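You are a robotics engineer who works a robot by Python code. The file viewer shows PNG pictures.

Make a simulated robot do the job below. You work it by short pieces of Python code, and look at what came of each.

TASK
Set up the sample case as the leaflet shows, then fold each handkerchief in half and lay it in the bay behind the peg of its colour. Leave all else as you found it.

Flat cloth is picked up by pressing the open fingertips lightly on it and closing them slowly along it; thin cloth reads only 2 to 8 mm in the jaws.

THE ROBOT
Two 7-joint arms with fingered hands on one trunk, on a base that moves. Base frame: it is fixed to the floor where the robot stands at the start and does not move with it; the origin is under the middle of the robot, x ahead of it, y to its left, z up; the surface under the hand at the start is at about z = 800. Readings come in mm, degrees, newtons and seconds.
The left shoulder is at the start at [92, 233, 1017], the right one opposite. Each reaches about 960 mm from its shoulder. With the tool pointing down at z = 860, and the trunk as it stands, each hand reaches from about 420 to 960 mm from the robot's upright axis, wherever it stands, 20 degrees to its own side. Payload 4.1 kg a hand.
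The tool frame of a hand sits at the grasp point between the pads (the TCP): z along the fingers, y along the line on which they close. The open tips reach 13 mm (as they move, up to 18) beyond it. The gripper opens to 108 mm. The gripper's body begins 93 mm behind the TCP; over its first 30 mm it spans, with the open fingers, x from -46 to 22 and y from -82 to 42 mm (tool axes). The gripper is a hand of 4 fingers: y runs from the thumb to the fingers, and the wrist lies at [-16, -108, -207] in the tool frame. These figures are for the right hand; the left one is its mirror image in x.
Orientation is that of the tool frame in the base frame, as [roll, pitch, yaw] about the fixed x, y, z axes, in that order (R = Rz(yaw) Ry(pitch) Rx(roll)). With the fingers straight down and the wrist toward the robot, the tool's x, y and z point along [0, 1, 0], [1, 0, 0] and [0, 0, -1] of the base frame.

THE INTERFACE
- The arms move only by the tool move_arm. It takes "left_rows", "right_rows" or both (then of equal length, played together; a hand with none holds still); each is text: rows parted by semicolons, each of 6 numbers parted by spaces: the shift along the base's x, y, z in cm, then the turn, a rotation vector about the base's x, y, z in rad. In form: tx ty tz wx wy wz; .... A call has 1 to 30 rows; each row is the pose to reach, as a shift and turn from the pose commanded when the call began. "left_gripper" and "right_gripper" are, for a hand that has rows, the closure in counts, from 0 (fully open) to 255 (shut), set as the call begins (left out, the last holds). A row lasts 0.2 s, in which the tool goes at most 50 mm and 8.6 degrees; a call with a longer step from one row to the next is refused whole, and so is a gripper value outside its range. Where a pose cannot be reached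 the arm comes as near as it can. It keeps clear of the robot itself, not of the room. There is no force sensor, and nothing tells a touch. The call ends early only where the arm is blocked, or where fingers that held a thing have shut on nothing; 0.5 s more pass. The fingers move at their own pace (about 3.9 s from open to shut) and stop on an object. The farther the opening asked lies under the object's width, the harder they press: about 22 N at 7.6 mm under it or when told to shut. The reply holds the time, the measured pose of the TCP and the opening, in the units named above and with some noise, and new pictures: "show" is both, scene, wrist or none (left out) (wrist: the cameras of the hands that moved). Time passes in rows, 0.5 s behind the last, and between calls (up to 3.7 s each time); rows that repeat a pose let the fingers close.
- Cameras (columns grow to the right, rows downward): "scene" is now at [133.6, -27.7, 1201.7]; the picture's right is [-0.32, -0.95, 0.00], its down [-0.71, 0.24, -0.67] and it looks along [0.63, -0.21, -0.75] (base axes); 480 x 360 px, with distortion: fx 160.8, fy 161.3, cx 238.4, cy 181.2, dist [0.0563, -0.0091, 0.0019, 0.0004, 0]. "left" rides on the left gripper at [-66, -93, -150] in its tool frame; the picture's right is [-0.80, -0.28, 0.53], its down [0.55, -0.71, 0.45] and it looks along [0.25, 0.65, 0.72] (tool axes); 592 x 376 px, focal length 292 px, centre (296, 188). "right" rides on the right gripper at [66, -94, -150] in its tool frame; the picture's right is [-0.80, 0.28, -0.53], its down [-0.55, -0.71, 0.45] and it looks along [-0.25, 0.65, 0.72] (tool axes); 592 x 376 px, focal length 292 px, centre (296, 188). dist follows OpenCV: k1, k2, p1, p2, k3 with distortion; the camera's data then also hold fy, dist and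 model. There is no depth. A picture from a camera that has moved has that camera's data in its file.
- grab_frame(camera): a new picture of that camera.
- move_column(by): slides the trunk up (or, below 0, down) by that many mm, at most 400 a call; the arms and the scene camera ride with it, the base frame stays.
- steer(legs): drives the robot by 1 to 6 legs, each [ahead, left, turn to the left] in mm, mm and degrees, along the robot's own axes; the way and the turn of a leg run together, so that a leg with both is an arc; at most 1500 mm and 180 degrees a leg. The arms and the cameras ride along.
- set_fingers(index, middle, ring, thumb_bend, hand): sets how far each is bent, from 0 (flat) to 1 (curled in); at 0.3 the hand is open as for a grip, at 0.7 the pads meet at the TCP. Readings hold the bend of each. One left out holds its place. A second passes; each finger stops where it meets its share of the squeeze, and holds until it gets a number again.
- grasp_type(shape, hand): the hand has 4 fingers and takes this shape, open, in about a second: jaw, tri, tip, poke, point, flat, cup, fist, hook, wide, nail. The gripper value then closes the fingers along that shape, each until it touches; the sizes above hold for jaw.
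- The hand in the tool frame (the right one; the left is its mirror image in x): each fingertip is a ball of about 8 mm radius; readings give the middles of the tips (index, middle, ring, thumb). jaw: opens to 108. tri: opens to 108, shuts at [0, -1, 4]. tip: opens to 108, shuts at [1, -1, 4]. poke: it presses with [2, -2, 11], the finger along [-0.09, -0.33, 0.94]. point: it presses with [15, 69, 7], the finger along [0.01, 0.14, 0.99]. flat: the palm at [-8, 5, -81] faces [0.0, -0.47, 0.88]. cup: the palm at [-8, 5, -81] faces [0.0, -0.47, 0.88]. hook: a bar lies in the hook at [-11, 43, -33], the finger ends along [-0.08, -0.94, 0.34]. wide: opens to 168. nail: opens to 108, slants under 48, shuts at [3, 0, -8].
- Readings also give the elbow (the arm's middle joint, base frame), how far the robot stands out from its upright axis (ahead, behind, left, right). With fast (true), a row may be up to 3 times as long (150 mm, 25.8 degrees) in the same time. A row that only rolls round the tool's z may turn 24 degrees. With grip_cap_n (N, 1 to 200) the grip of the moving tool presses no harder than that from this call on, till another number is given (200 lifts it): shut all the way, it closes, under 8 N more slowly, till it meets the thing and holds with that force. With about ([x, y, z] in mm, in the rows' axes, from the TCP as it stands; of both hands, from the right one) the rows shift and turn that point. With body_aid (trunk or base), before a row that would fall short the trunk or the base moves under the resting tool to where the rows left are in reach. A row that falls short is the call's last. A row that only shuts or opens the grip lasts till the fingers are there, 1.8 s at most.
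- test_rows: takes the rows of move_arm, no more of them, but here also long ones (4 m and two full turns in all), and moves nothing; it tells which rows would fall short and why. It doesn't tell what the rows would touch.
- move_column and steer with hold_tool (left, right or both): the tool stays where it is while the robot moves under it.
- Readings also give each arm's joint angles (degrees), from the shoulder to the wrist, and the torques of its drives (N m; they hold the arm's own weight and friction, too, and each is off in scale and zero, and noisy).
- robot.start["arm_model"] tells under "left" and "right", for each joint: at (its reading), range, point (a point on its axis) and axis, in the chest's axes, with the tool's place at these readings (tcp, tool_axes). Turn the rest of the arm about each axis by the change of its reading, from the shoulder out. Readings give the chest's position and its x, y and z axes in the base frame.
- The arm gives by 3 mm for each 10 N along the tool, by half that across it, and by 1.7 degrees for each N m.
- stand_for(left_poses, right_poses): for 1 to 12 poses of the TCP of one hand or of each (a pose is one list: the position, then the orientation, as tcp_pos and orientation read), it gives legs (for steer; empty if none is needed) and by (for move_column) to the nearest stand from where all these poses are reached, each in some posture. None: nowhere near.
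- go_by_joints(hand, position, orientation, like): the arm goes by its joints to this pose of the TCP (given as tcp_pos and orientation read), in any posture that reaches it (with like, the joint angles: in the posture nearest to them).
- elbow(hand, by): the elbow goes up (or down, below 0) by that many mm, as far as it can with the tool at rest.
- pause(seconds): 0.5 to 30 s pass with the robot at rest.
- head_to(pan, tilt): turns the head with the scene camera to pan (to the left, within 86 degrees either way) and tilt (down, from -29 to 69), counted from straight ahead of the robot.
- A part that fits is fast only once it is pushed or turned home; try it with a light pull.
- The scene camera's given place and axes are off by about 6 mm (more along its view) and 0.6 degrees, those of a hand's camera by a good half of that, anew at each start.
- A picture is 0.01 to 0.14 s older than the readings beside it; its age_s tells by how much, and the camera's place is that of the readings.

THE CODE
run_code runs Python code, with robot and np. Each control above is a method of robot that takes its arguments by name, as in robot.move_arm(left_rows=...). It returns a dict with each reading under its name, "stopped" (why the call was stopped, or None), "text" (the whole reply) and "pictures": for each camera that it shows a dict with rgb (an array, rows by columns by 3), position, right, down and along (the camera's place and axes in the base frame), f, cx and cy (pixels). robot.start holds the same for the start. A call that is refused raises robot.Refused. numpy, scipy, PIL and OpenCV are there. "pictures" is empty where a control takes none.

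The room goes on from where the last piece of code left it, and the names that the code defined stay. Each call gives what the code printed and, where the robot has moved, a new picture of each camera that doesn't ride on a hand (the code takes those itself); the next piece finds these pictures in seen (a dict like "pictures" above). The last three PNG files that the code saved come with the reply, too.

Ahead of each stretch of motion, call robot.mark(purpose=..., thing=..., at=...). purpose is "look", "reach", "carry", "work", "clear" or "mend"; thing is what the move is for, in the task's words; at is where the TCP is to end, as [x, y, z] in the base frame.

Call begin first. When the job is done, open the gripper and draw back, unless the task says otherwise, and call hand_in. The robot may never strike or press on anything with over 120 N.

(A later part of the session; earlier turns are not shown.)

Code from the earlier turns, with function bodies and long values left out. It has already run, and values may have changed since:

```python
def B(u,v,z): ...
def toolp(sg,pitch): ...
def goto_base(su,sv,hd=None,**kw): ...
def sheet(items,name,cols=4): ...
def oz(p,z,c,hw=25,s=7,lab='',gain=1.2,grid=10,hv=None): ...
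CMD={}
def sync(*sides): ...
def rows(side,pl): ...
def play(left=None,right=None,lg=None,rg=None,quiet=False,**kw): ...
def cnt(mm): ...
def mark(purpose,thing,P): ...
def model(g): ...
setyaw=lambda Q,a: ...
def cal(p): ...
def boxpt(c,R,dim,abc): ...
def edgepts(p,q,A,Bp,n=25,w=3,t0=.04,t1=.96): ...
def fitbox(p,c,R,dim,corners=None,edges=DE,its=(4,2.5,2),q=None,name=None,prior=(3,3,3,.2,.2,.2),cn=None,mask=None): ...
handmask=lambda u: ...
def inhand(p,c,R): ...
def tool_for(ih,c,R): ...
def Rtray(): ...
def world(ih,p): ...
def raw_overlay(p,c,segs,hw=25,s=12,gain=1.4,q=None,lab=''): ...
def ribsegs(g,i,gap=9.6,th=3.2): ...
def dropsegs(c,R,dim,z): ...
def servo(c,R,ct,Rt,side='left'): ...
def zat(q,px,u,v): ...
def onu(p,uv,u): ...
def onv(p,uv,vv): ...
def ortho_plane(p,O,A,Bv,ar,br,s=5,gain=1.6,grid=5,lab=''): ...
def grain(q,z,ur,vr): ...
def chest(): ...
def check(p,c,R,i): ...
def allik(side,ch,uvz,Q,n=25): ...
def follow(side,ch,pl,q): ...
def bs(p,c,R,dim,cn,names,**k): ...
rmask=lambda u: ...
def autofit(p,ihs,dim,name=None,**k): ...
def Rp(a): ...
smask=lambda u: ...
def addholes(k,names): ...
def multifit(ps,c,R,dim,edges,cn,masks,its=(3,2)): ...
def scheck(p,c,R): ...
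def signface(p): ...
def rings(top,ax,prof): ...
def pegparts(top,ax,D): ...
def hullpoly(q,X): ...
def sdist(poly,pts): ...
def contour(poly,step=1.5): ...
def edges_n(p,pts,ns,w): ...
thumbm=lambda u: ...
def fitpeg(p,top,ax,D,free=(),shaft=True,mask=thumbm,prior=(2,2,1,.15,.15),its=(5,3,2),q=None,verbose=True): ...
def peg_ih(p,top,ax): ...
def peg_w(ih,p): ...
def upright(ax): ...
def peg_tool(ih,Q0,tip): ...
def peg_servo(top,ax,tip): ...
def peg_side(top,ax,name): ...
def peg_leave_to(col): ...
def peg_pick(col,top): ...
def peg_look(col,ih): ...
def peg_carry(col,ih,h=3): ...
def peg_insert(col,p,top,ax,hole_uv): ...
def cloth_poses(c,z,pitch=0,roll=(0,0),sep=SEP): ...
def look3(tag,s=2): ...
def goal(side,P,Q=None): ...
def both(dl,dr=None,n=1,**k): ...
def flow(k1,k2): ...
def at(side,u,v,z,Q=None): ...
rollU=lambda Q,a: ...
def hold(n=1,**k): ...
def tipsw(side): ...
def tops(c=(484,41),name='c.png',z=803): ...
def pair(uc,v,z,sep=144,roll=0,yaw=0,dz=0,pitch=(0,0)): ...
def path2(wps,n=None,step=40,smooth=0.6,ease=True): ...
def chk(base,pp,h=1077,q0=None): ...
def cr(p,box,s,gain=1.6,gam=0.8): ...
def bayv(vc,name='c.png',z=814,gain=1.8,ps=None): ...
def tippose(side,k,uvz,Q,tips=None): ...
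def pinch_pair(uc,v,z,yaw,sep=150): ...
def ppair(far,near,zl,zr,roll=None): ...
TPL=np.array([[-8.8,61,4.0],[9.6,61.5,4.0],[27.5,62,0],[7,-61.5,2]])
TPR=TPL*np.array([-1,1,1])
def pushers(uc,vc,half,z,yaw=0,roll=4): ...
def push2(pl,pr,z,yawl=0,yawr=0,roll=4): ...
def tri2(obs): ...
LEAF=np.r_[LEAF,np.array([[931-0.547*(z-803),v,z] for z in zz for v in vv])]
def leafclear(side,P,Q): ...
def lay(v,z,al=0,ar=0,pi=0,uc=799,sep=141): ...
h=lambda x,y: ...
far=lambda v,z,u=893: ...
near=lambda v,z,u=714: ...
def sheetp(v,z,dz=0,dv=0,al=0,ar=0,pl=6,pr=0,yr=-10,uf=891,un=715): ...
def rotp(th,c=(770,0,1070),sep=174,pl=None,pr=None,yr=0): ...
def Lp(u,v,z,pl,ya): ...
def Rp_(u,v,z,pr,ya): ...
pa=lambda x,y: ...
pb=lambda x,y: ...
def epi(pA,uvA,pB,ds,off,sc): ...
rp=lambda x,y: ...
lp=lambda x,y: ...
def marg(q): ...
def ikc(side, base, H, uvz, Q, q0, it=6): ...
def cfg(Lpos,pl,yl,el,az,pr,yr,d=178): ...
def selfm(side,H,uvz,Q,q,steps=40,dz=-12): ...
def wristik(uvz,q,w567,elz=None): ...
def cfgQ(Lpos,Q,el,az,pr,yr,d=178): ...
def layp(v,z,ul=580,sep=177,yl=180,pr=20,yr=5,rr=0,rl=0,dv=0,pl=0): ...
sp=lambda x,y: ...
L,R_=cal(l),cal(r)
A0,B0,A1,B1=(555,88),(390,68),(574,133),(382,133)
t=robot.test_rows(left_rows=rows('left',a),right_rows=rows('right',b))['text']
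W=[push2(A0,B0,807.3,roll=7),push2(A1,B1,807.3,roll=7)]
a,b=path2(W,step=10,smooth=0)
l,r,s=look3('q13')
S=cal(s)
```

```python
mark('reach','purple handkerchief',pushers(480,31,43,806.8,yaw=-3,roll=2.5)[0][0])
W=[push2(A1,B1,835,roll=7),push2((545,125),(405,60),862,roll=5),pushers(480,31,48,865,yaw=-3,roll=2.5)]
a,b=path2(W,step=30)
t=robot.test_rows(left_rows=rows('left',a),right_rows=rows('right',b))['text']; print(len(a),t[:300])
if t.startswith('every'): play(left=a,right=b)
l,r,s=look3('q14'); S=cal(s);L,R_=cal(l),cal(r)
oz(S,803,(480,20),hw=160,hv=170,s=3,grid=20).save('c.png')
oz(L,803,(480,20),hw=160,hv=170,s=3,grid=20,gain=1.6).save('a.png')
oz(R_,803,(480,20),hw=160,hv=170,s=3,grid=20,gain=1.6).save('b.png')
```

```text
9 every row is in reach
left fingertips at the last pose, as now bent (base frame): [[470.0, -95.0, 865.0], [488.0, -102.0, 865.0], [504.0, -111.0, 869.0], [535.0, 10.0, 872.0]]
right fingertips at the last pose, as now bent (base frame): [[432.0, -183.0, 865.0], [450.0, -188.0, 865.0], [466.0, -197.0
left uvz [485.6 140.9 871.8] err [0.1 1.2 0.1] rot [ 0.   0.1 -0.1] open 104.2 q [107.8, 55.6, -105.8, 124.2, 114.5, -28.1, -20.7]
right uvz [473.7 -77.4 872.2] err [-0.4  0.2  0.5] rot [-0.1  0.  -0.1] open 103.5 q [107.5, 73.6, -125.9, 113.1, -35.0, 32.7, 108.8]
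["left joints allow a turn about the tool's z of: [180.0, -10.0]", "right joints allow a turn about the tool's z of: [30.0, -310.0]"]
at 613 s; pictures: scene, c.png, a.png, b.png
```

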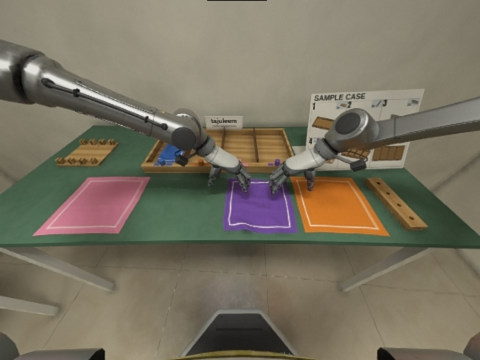

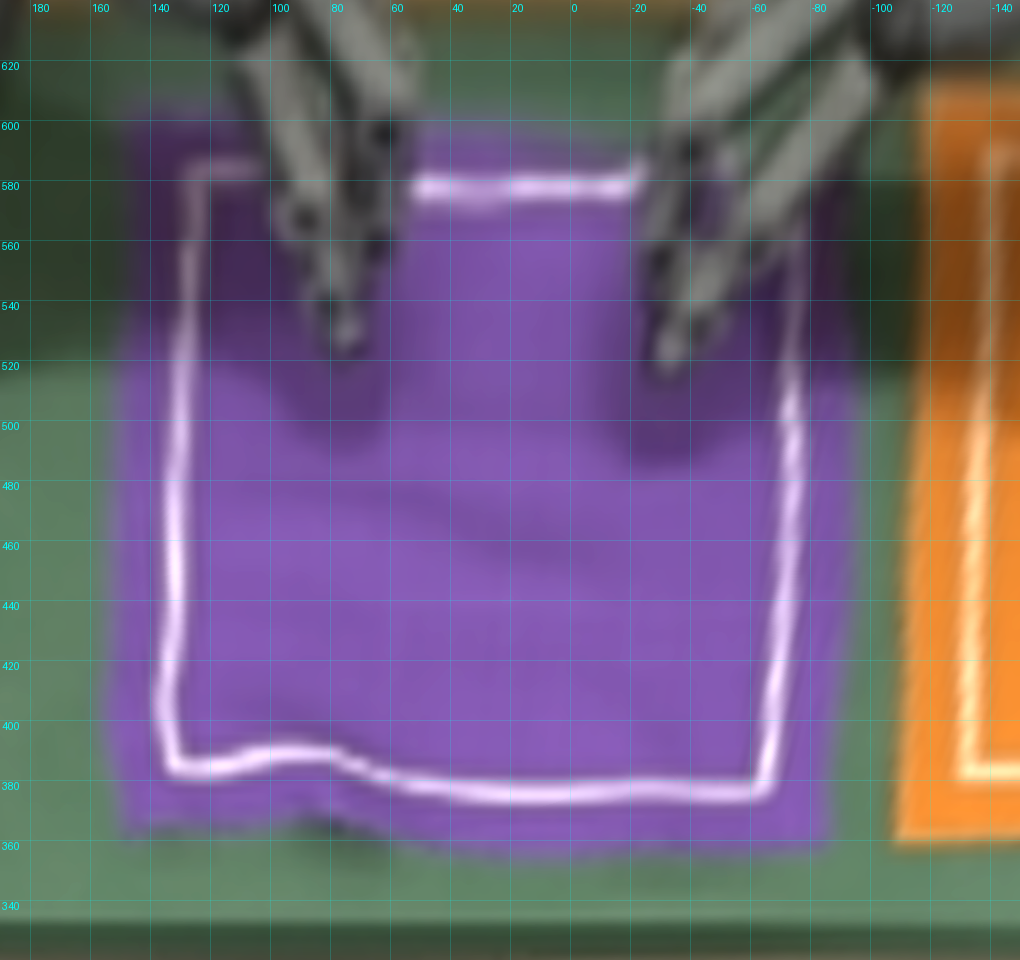

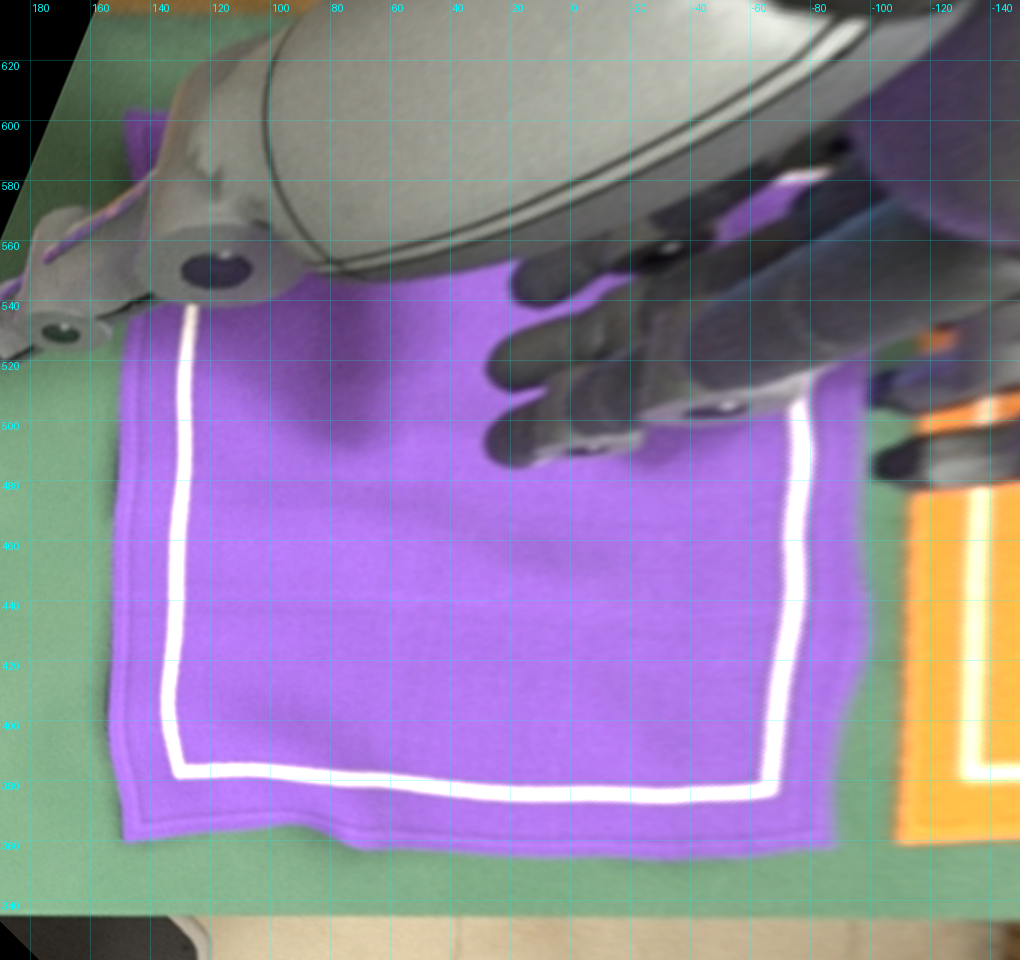

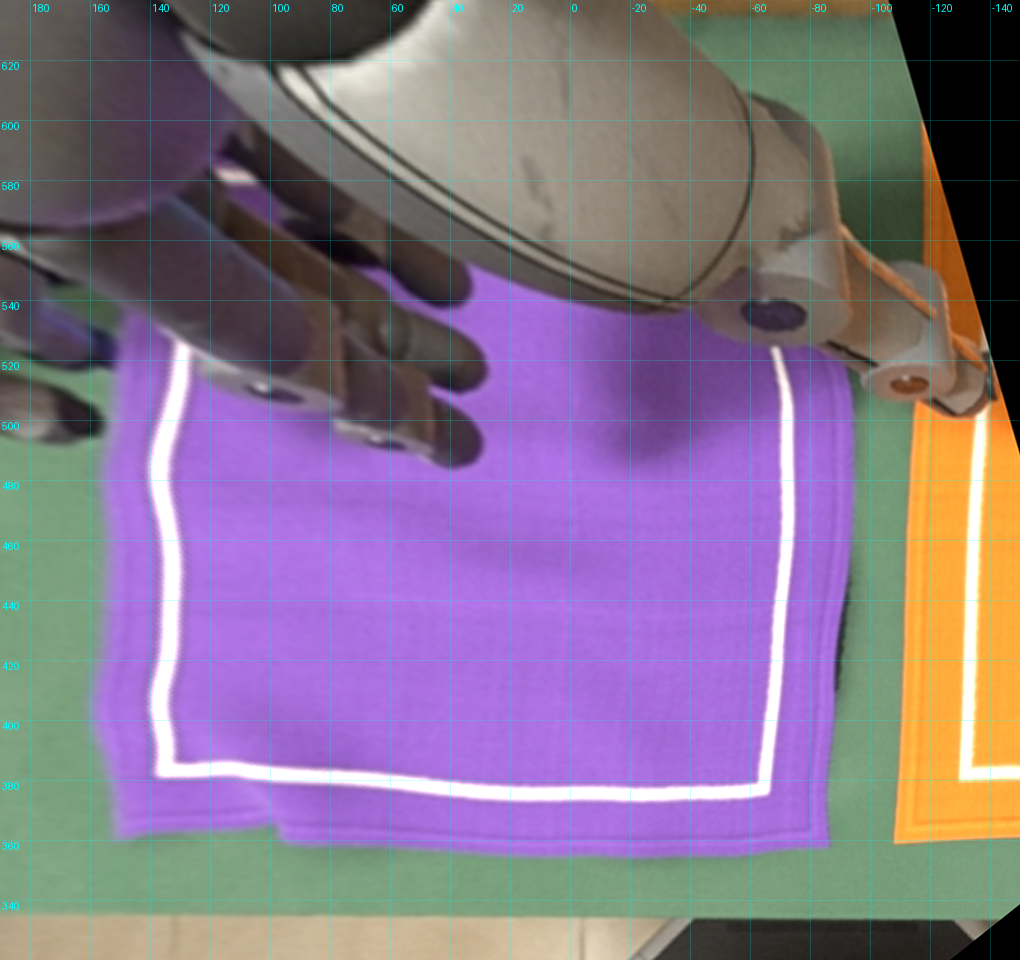

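```python
mark('work','purple handkerchief',pushers(478,29,25,806.8,yaw=-3.7,roll=2.5)[0][0])
W=[pushers(478,29,43,816,yaw=-3.7,roll=2.5),pushers(478,29,43,806.8,yaw=-3.7,roll=2.5)]
a,b=path2(W,step=18,smooth=0)
sv=dict(CMD); CMD['left'],CMD['right']=a[-1],b[-1]
a2,b2=path2([pushers(478,29,(24.5,25.5),806.8,yaw=-3.7,roll=2.5)],step=6,smooth=0); CMD.update(sv)
a+=a2;b+=b2
t=robot.test_rows(left_rows=rows('left',a),right_rows=rows('right',b))['text']; print(len(a),t[:300])
if t.startswith('every'): play(left=a,right=b)
print(tipsw('left')[:2],tipsw('right')[:2])
l,r,s=look3('q15'); S=cal(s);L,R_=cal(l),cal(r)
oz(S,803,(480,20),hw=160,hv=170,s=3,grid=20).save('c.png')
```

```text
10 every row is in reach
left fingertips at the last pose, as now bent (base frame): [[459.0, -117.0, 807.0], [475.0, -126.0, 807.0], [492.0, -134.0, 810.0], [524.0, -13.0, 814.0]]
right fingertips at the last pose, as now bent (base frame): [[438.0, -163.0, 807.0], [456.0, -170.0, 807.0], [472.0, -177
left uvz [483.5 115.6 815. ] err [0.2 1.5 1.5] rot [-0.4  0.1  0.1] open 104.2 q [106.0, 48.0, -113.0, 122.6, 104.5, -18.8, -13.9]
right uvz [471.8 -56.6 815.6] err [-0.4  0.5  2.1] rot [ 0.4 -0.3 -0.1] open 103.8 q [100.9, 68.3, -125.9, 112.9, -36.1, 24.0, 108.1]
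["left joints allow a turn about the tool's z of: [180.0, 0.0]", "right joints allow a turn about the tool's z of: [20.0, -360.0]"]
[[470.9  54.8 808.5]
 [489.7  53.3 809.1]] [[466.5   4.9 809.8]
 [485.8   5.1 809.5]]
at 616 s; pictures: scene, a.png, b.png, c.png
```

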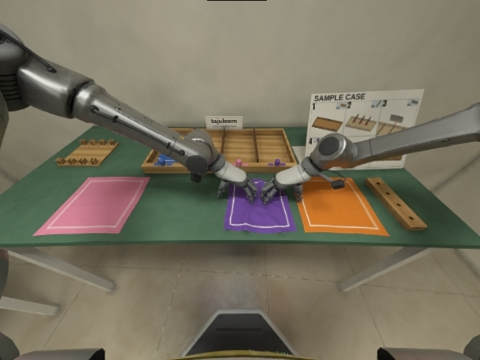

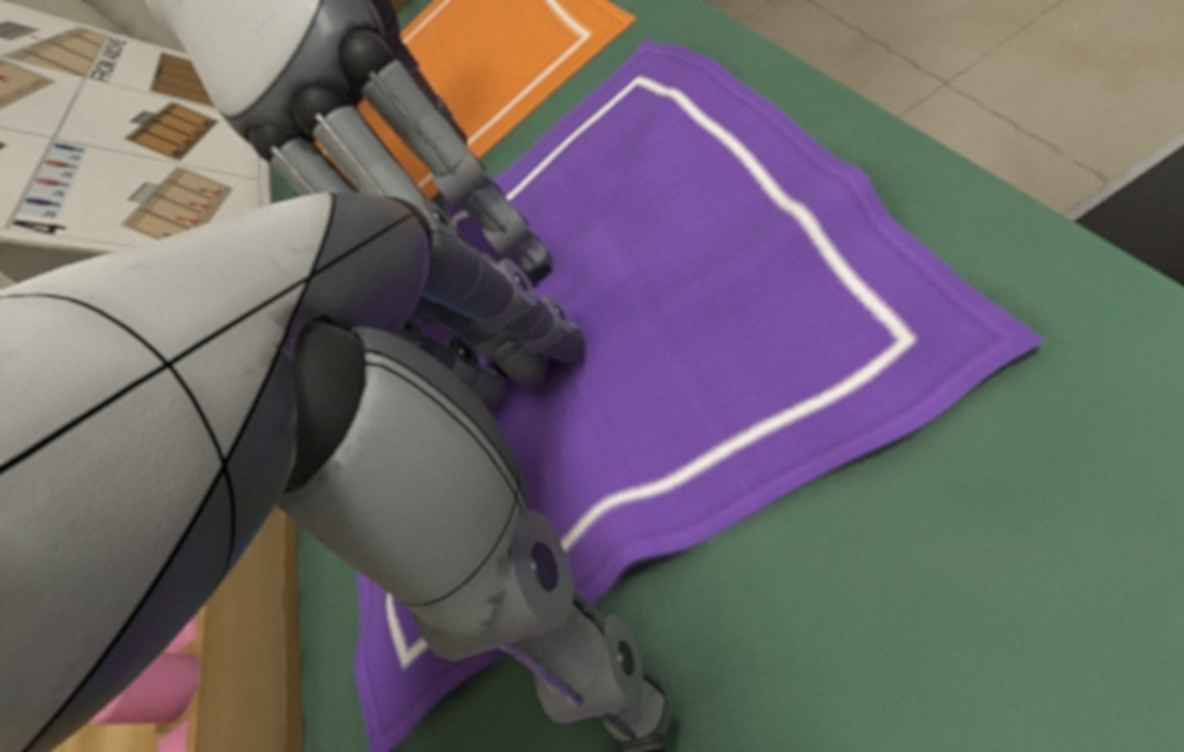

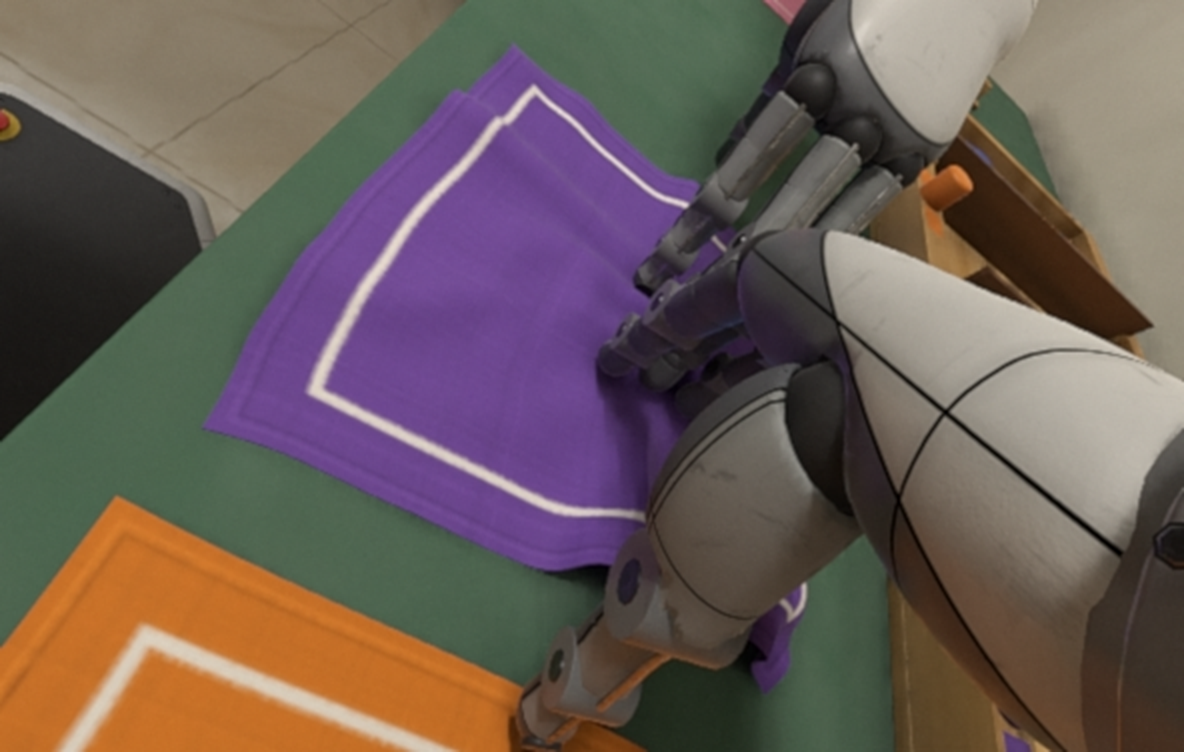

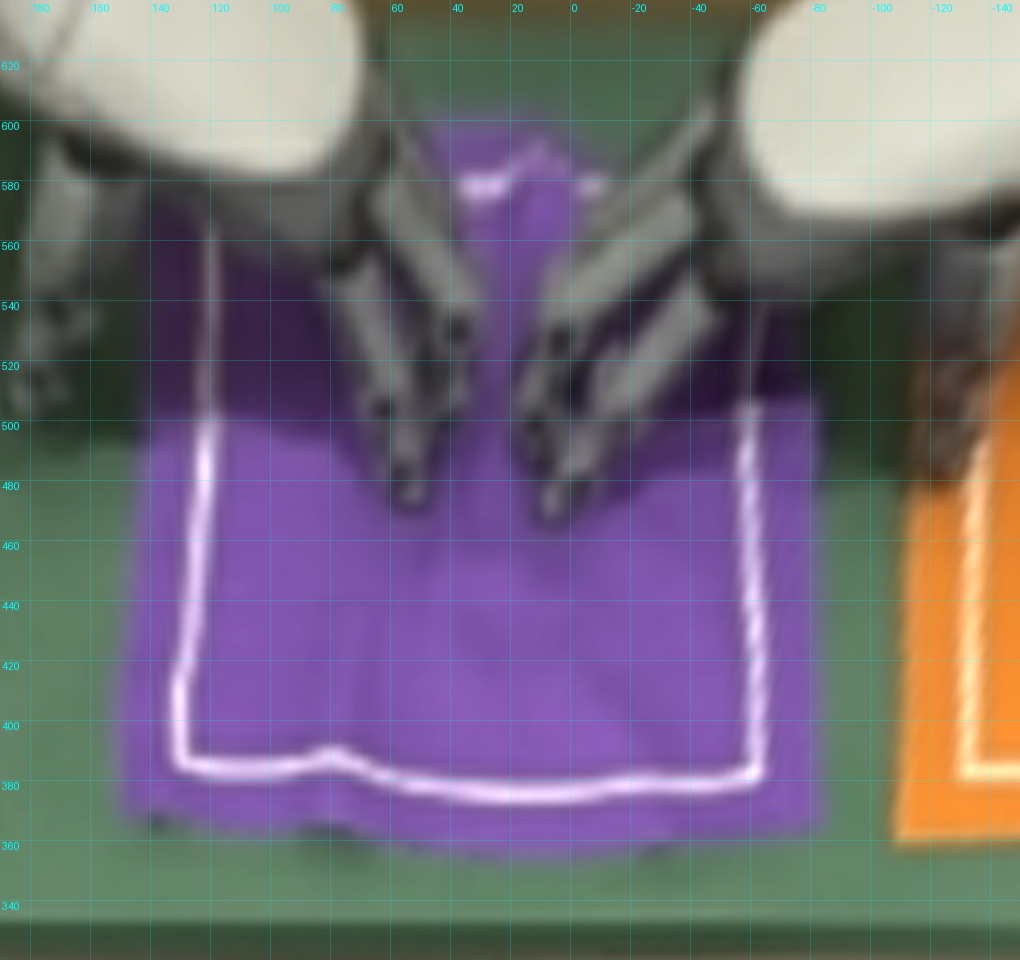

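```python
ya=-3.7
mark('work','purple handkerchief',pushers(391,37,24,806.8,yaw=ya,roll=2.5)[0][0])
W=[pushers(478,29,27,830,yaw=ya,roll=2.5),pushers(400,37,44,832,yaw=ya,roll=2.5),pushers(391,37,44,815,yaw=ya,roll=2.5),pushers(391,37,44,806.8,yaw=ya,roll=2.5)]
a,b=path2(W,step=20,smooth=0.3)
sv=dict(CMD); CMD['left'],CMD['right']=a[-1],b[-1]
a2,b2=path2([pushers(391,37,(23,24),806.8,yaw=ya,roll=2.5)],step=6,smooth=0); CMD.update(sv)
a+=a2;b+=b2
t=robot.test_rows(left_rows=rows('left',a),right_rows=rows('right',b))['text']; print(len(a),t[:300])
if t.startswith('every'): play(left=a,right=b)
print(tipsw('left')[:2],tipsw('right')[:2])
l,r,s=look3('q16'); S=cal(s);L,R_=cal(l),cal(r)
oz(S,803,(480,20),hw=160,hv=170,s=3,grid=20).save('c.png')
```

```text
14 every row is in reach
left fingertips at the last pose, as now bent (base frame): [[380.0, -80.0, 807.0], [396.0, -90.0, 806.0], [413.0, -97.0, 810.0], [445.0, 24.0, 814.0]]
right fingertips at the last pose, as now bent (base frame): [[360.0, -123.0, 808.0], [380.0, -125.0, 808.0], [394.0, -137.0, 
left uvz [395.8 122.2 815.8] err [-0.4  1.6  2.3] rot [-0.4  0.1  0.2] open 104.2 q [101.1, 53.7, -113.7, 138.5, 63.8, -21.4, 21.9]
right uvz [385.2 -46.2 815.3] err [-0.2  1.3  1.8] rot [ 0.3 -0.3  0. ] open 103.8 q [104.5, 71.2, -129.9, 126.4, -54.0, 16.3, 126.5]
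["left joints allow a turn about the tool's z of: [0.0, -30.0]", "right joints allow a turn about the tool's z of: [10.0, -270.0]"]
[[383.4  61.3 809.3]
 [402.6  60.5 808. ]] [[380.1  14.8 810.2]
 [399.4  14.8 810.2]]
at 620 s; pictures: scene, a.png, b.png, c.png
```

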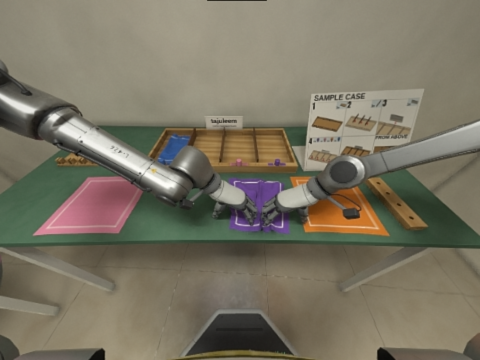

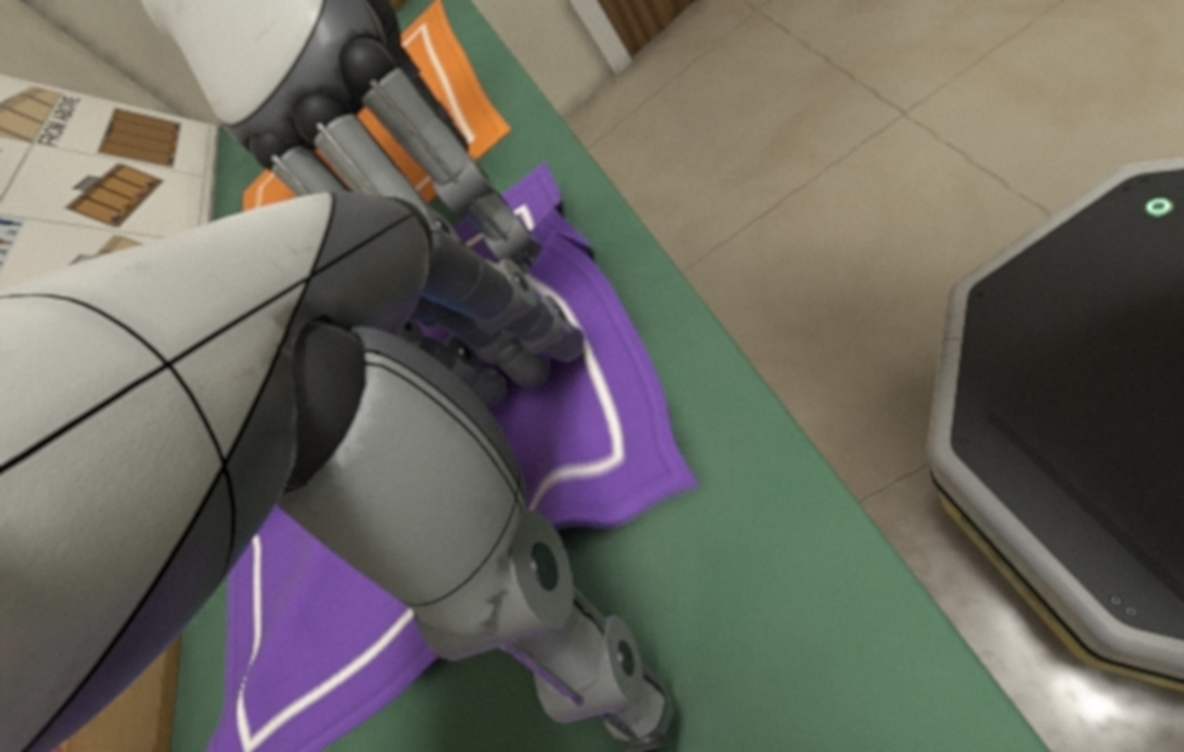

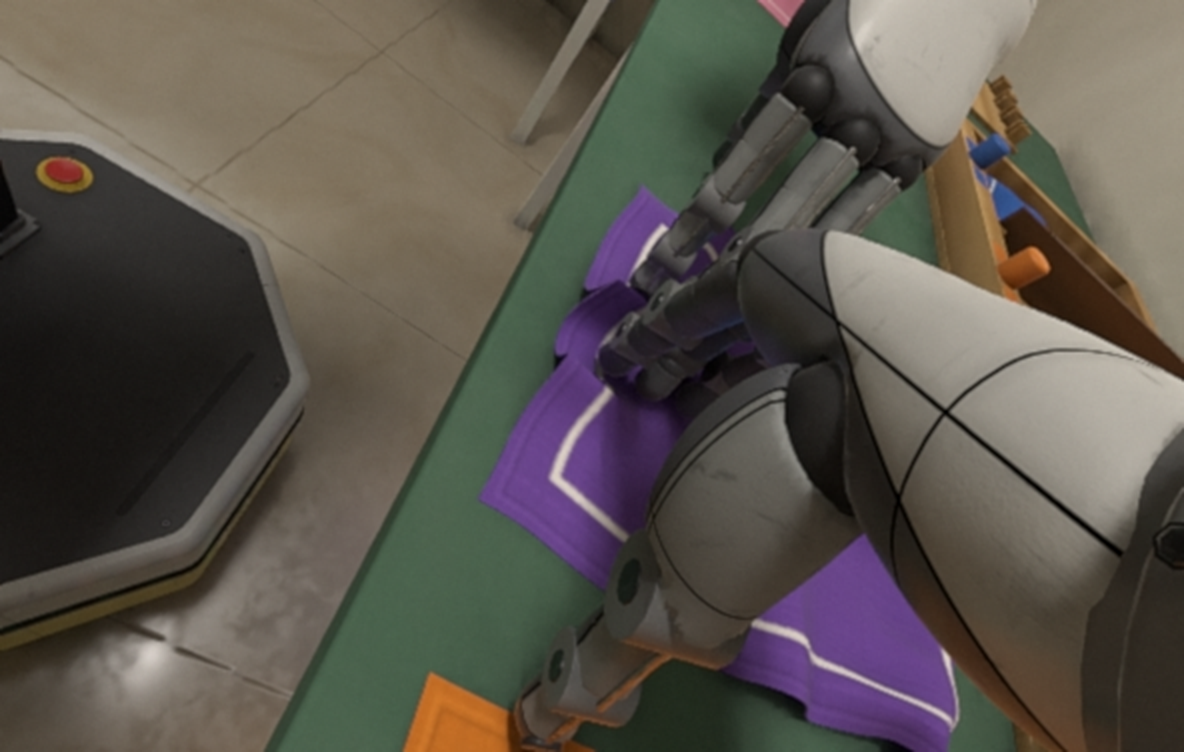

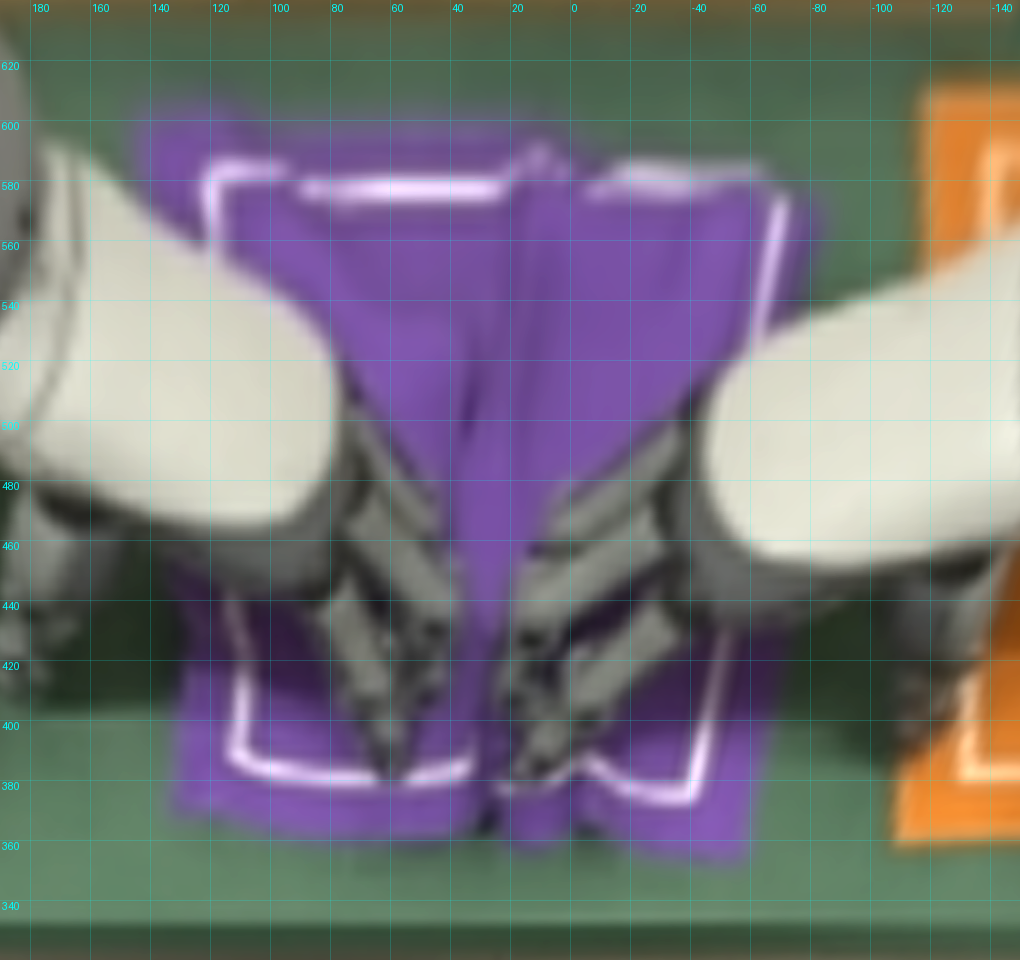

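```python
mark('work','purple handkerchief',pushers(564,20,22,806.8,yaw=ya,roll=2.5)[0][0])
W=[pushers(391,37,27,835,yaw=ya,roll=2.5),pushers(552,23,38,836,yaw=ya,roll=2.5),pushers(564,22,(39,38),815,yaw=ya,roll=2.5),pushers(564,22,(39,38),806.8,yaw=ya,roll=2.5)]
a,b=path2(W,step=28,smooth=0.3)
sv=dict(CMD); CMD['left'],CMD['right']=a[-1],b[-1]
a2,b2=path2([pushers(564,22,(20,23),806.8,yaw=ya,roll=2.5)],step=6,smooth=0); CMD.update(sv)
a+=a2;b+=b2
t=robot.test_rows(left_rows=rows('left',a),right_rows=rows('right',b))['text']; print(len(a),t[:300])
if t.startswith('every'): play(left=a,right=b)
print(tipsw('left')[:2],tipsw('right')[:2])
l,r,s=look3('q17'); S=cal(s);L,R_=cal(l),cal(r)
oz(S,803,(480,20),hw=160,hv=170,s=3,grid=20).save('c.png')
```

```text
15 every row is in reach
left fingertips at the last pose, as now bent (base frame): [[535.0, -159.0, 807.0], [551.0, -169.0, 806.0], [568.0, -175.0, 810.0], [600.0, -55.0, 814.0]]
right fingertips at the last pose, as now bent (base frame): [[517.0, -198.0, 808.0], [534.0, -205.0, 807.0], [551.0, -212
left uvz [568.8 103.7 815. ] err [-0.2  1.1  1.5] rot [-0.3  0.2  0.1] open 103.8 q [96.5, 44.3, -98.8, 103.3, 118.4, -34.6, -32.3]
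right uvz [558.4 -60.8 815.3] err [-0.   0.7  1.8] rot [ 0.4 -0.3  0. ] open 103.8 q [92.9, 63.4, -114.3, 95.3, -34.5, 36.3, 105.4]
["left joints allow a turn about the tool's z of: [160.0, -10.0]", "right joints allow a turn about the tool's z of: [40.0, -310.0]"]
[[556.2  42.9 808.4]
 [574.7  41.4 809.3]] [[553.3   0.2 810.3]
 [572.3   1.4 809.2]]
at 623 s; pictures: scene, a.png, b.png, c.png
```

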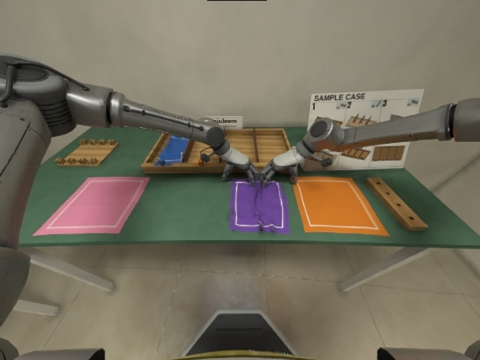

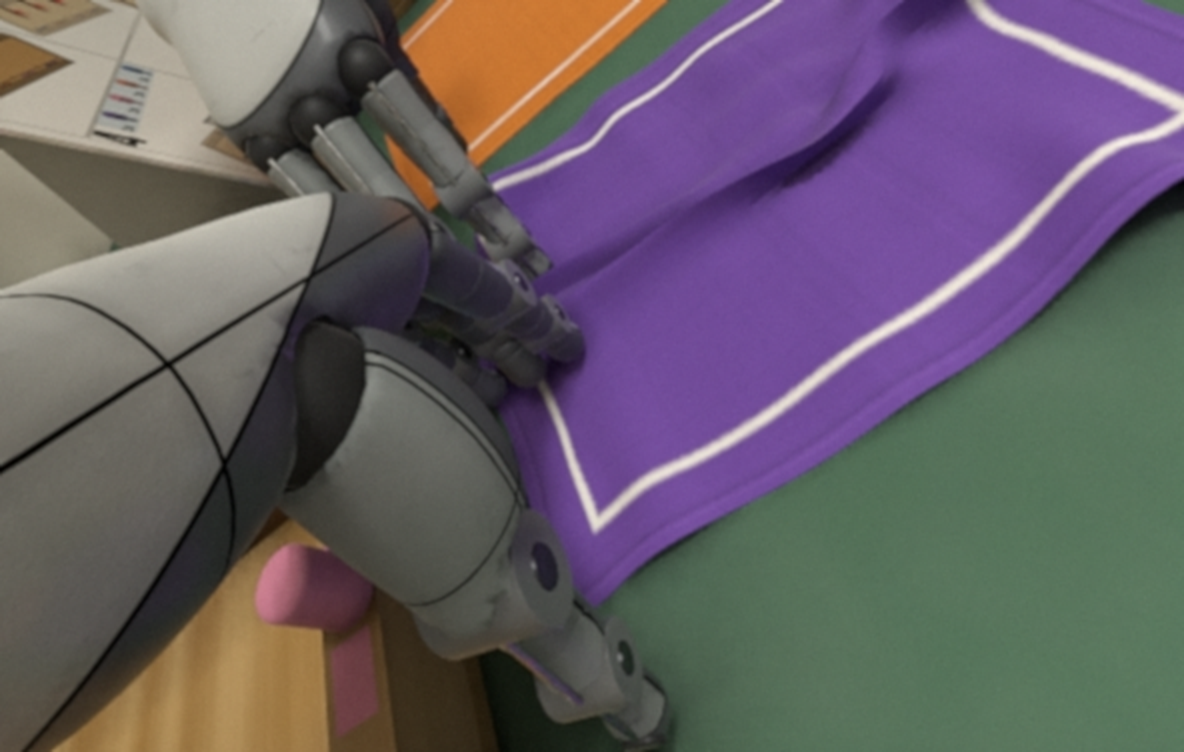

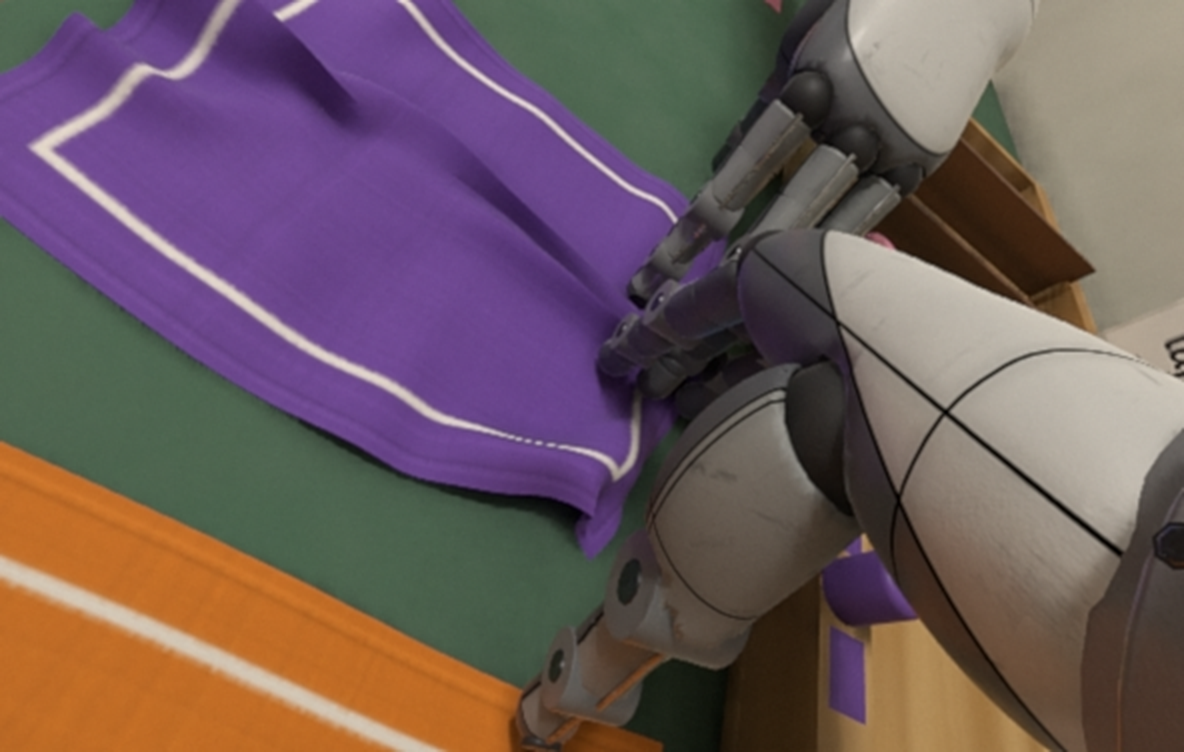

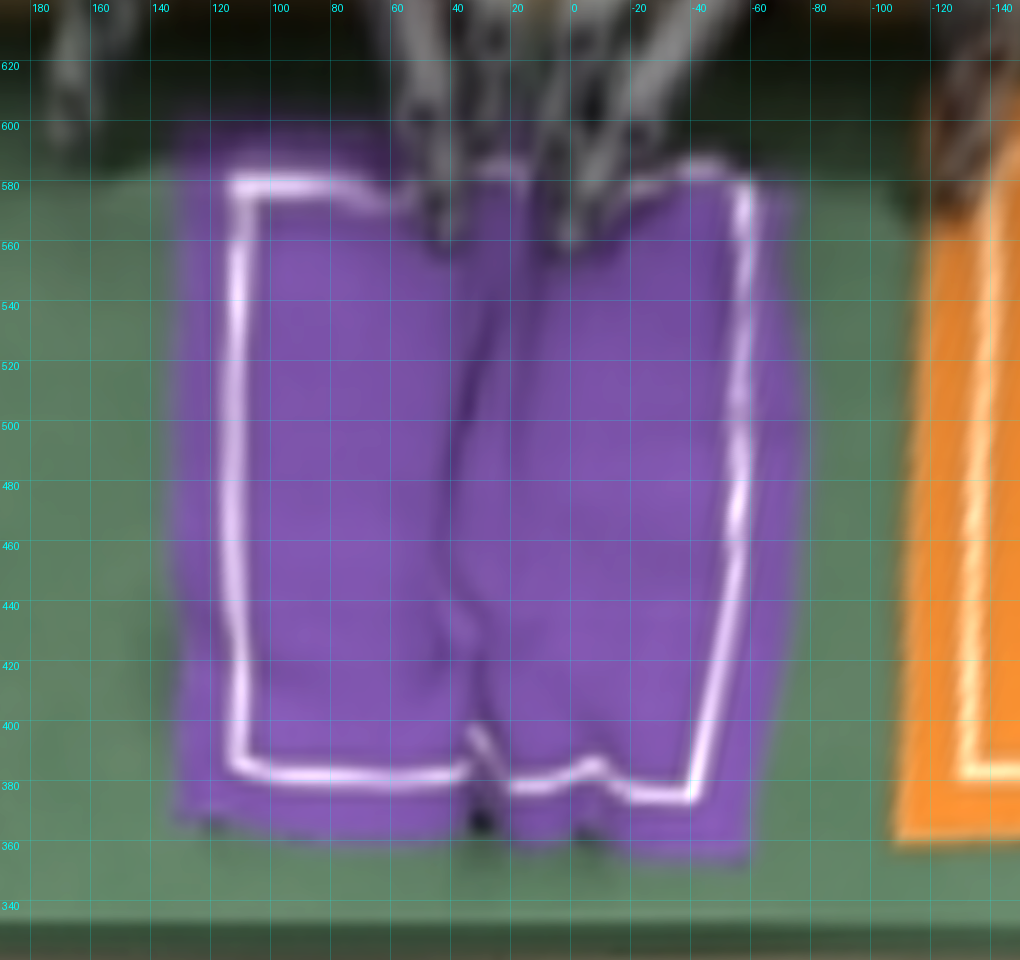

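```python
for pr,rr in ((0,0),(0,-14),(6,-8),(8,-14),(12,-6),(13,-14)):
    out=[]
    for v,z in ((-60,870),(-100,835),(-108,828),(-100,900)):
        P,Q=pair(799,v,z,sep=190,roll=(0,rr),pitch=(0,pr))[1]; out.append(min(leafclear('right',P,Q)))
    print(pr,rr,out)
q0={'left':np.array([96.5,44.3,-98.8,103.3,118.4,-34.6,-32.3]),'right':np.array([92.9,63.4,-114.3,95.3,-34.5,36.3,105.4])}
for bv in (-20,-60,-100):
  for pl in (0,8):
    print(bv,pl,[[round(o[1],1) for o in chk((122,bv),pair(799,v,z,sep=190,roll=(0,-6),pitch=(pl,8)),h=1075,q0=q0)] for v,z in ((100,1000),(100,935),(19,900),(-105,830))], chk((122,bv),pair(799,-105,830,sep=190,roll=(0,-6),pitch=(pl,8)),h=1075,q0=q0)[0][0].round())
```

```text
0 0 [20, -14, -18, 8]
0 -14 [53, 15, 7, 32]
6 -8 [51, 12, 3, 28]
8 -14 [68, 25, 16, 37]
12 -6 [55, 12, 3, 32]
13 -14 [71, 28, 19, 37]
-20 0 [[np.float64(0.0), np.float64(0.0)], [np.float64(0.0), np.float64(0.0)], [np.float64(0.0), np.float64(0.0)], [np.float64(0.2), np.float64(0.0)]] [ 89.   8. -69.  27. 116. -69. -61.]
-20 8 [[np.float64(0.0), np.float64(0.0)], [np.float64(0.0), np.float64(0.0)], [np.float64(0.0), np.float64(0.0)], [np.float64(0.0), np.float64(0.0)]] [ 91.  19. -84.  52. 121. -51. -53.]
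-60 0 [[np.float64(0.0), np.float64(0.0)], [np.float64(0.0), np.float64(0.0)], [np.float64(0.0), np.float64(0.0)], [np.float64(0.1), np.float64(0.0)]] [ 89.  17. -77.  39. 124. -65. -59.]
-60 8 [[np.float64(0.0), np.float64(0.0)], [np.float64(0.0), np.float64(0.0)], [np.float64(0.0), np.float64(0.0)], [np.float64(0.0), np.float64(0.0)]] [ 90.  25. -85.  57. 122. -50. -54.]
-100 0 [[np.float64(0.0), np.float64(0.0)], [np.float64(0.0), np.float64(0.0)], [np.float64(0.0), np.float64(0.0)], [np.float64(0.0), np.float64(0.0)]] [ 88.  23. -79.  45. 126. -64. -60.]
-100 8 [[np.float64(0.0), np.float64(0.0)], [np.float64(0.0), np.float64(0.0)], [np.float64(0.0), np.float64(0.0)], [np.float64(0.0), np.float64(0.0)]] [ 89.  30. -85.  61. 123. -50. -55.]
at 623 s; pictures: none, as the robot has not moved
```

```python
def rpose(u,v,z,pr,rr,yr): return B(u,v,z),setyaw(rollU(toolp(1,pr),rr),yr)
for pr,rr,yr in ((12,-14,0),(20,0,0),(20,-8,0),(25,0,0),(25,-6,0),(12,-6,-12),(12,0,-20),(18,-6,-10),(18,0,-15)):
    print(pr,rr,yr,leafclear('right',*rpose(704,-106,830,pr,rr,yr)),leafclear('right',*rpose(704,-96,870,pr,rr,yr)))
print(LEAF.min(0),LEAF.max(0))
```

```text
12 -14 0 [49, 89, 21, 30, 23, 84, 34, 117] [70, 110, 39, 51, 39, 95, 39, 123]
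20 0 0 [59, 88, 3, 28, 7, 64, 28, 102] [79, 107, 24, 48, 26, 78, 32, 110]
20 -8 0 [66, 93, 16, 35, 17, 75, 30, 110] [85, 113, 36, 56, 35, 89, 36, 118]
25 0 0 [72, 91, 8, 37, 9, 65, 28, 101] [91, 111, 30, 57, 28, 80, 32, 110]
25 -6 0 [77, 96, 17, 42, 16, 73, 29, 108] [96, 115, 38, 63, 34, 88, 35, 116]
12 -6 -12 [57, 97, 11, 28, 19, 72, 30, 108] [77, 118, 31, 50, 36, 83, 37, 112]
12 0 -20 [68, 104, 8, 34, 18, 62, 28, 99] [87, 124, 29, 54, 37, 74, 37, 103]
18 -6 -10 [71, 102, 17, 39, 20, 74, 29, 108] [91, 122, 37, 60, 39, 87, 37, 114]
18 0 -15 [77, 104, 13, 41, 18, 65, 28, 100] [96, 125, 34, 61, 37, 79, 36, 106]
[ 643. -615.  803.] [ 931. -180. 1066.]
at 623 s; pictures: none, as the robot has not moved
```

```python
def pinchp(far,near,zl,zr,pl=6,pr=14,rl=0,rr=0):
    yaw=np.degrees(np.arctan2(far[1]-near[1],far[0]-near[0]))
    return (B(*far,zl),setyaw(rollU(toolp(-1,pl),rl),yaw)),(B(*near,zr),setyaw(rollU(toolp(1,pr),rr),yaw))
FAR,NEAR=(573,22),(385,35)
mark('reach','purple handkerchief',B(*FAR,816))
up=pushers(564,22,(24,27),838,yaw=ya,roll=2.5)
pp=pinchp(FAR,NEAR,856,860)
mid=((B(572,85,858),setyaw(toolp(-1,3),ya)),(B(440,-25,864),setyaw(toolp(1,9),ya)))
a,b=path2([up],step=12,ease=False); play(left=a,right=b,quiet=True)
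a,b=path2([mid,pp],step=25)
t=robot.test_rows(left_rows=rows('left',a),right_rows=rows('right',b))['text']; print(len(a),t[:300])
if t.startswith('every'): play(left=a,right=b,lg=cnt(42),rg=cnt(42))
l,r,s=look3('q18'); S=cal(s);L,R_=cal(l),cal(r)
oz(S,803,(480,20),hw=160,hv=170,s=3,grid=20).save('c.png')
```

```text
["left joints allow a turn about the tool's z of: [160.0, -10.0]", "right joints allow a turn about the tool's z of: [40.0, -310.0]"]
10 every row is in reach
left fingertips at the last pose, as now bent (base frame): [[510.0, -236.0, 851.0], [526.0, -245.0, 853.0], [542.0, -252.0, 859.0], [575.0, -132.0, 855.0]]
right fingertips at the last pose, as now bent (base frame): [[391.0, -46.0, 855.0], [407.0, -53.0, 858.0], [423.0, -60.0
left uvz [573.4  23.  856.5] err [0.4 1.  0.5] rot [ 0.1  0.2 -0.1] open 41.9 q [104.1, 37.4, -101.0, 102.9, 113.4, -27.5, -22.8]
right uvz [385.1  36.4 860.6] err [0.1 1.4 0.6] rot [-0.1 -0.2 -0.3] open 43.1 q [124.8, 53.6, -146.7, 139.5, -28.7, -16.5, 108.6]
["left joints allow a turn about the tool's z of: [160.0, -10.0]", "right joints allow a turn about the tool's z of: [10.0, -100.0]"]
at 627 s; pictures: scene, a.png, b.png, c.png
```

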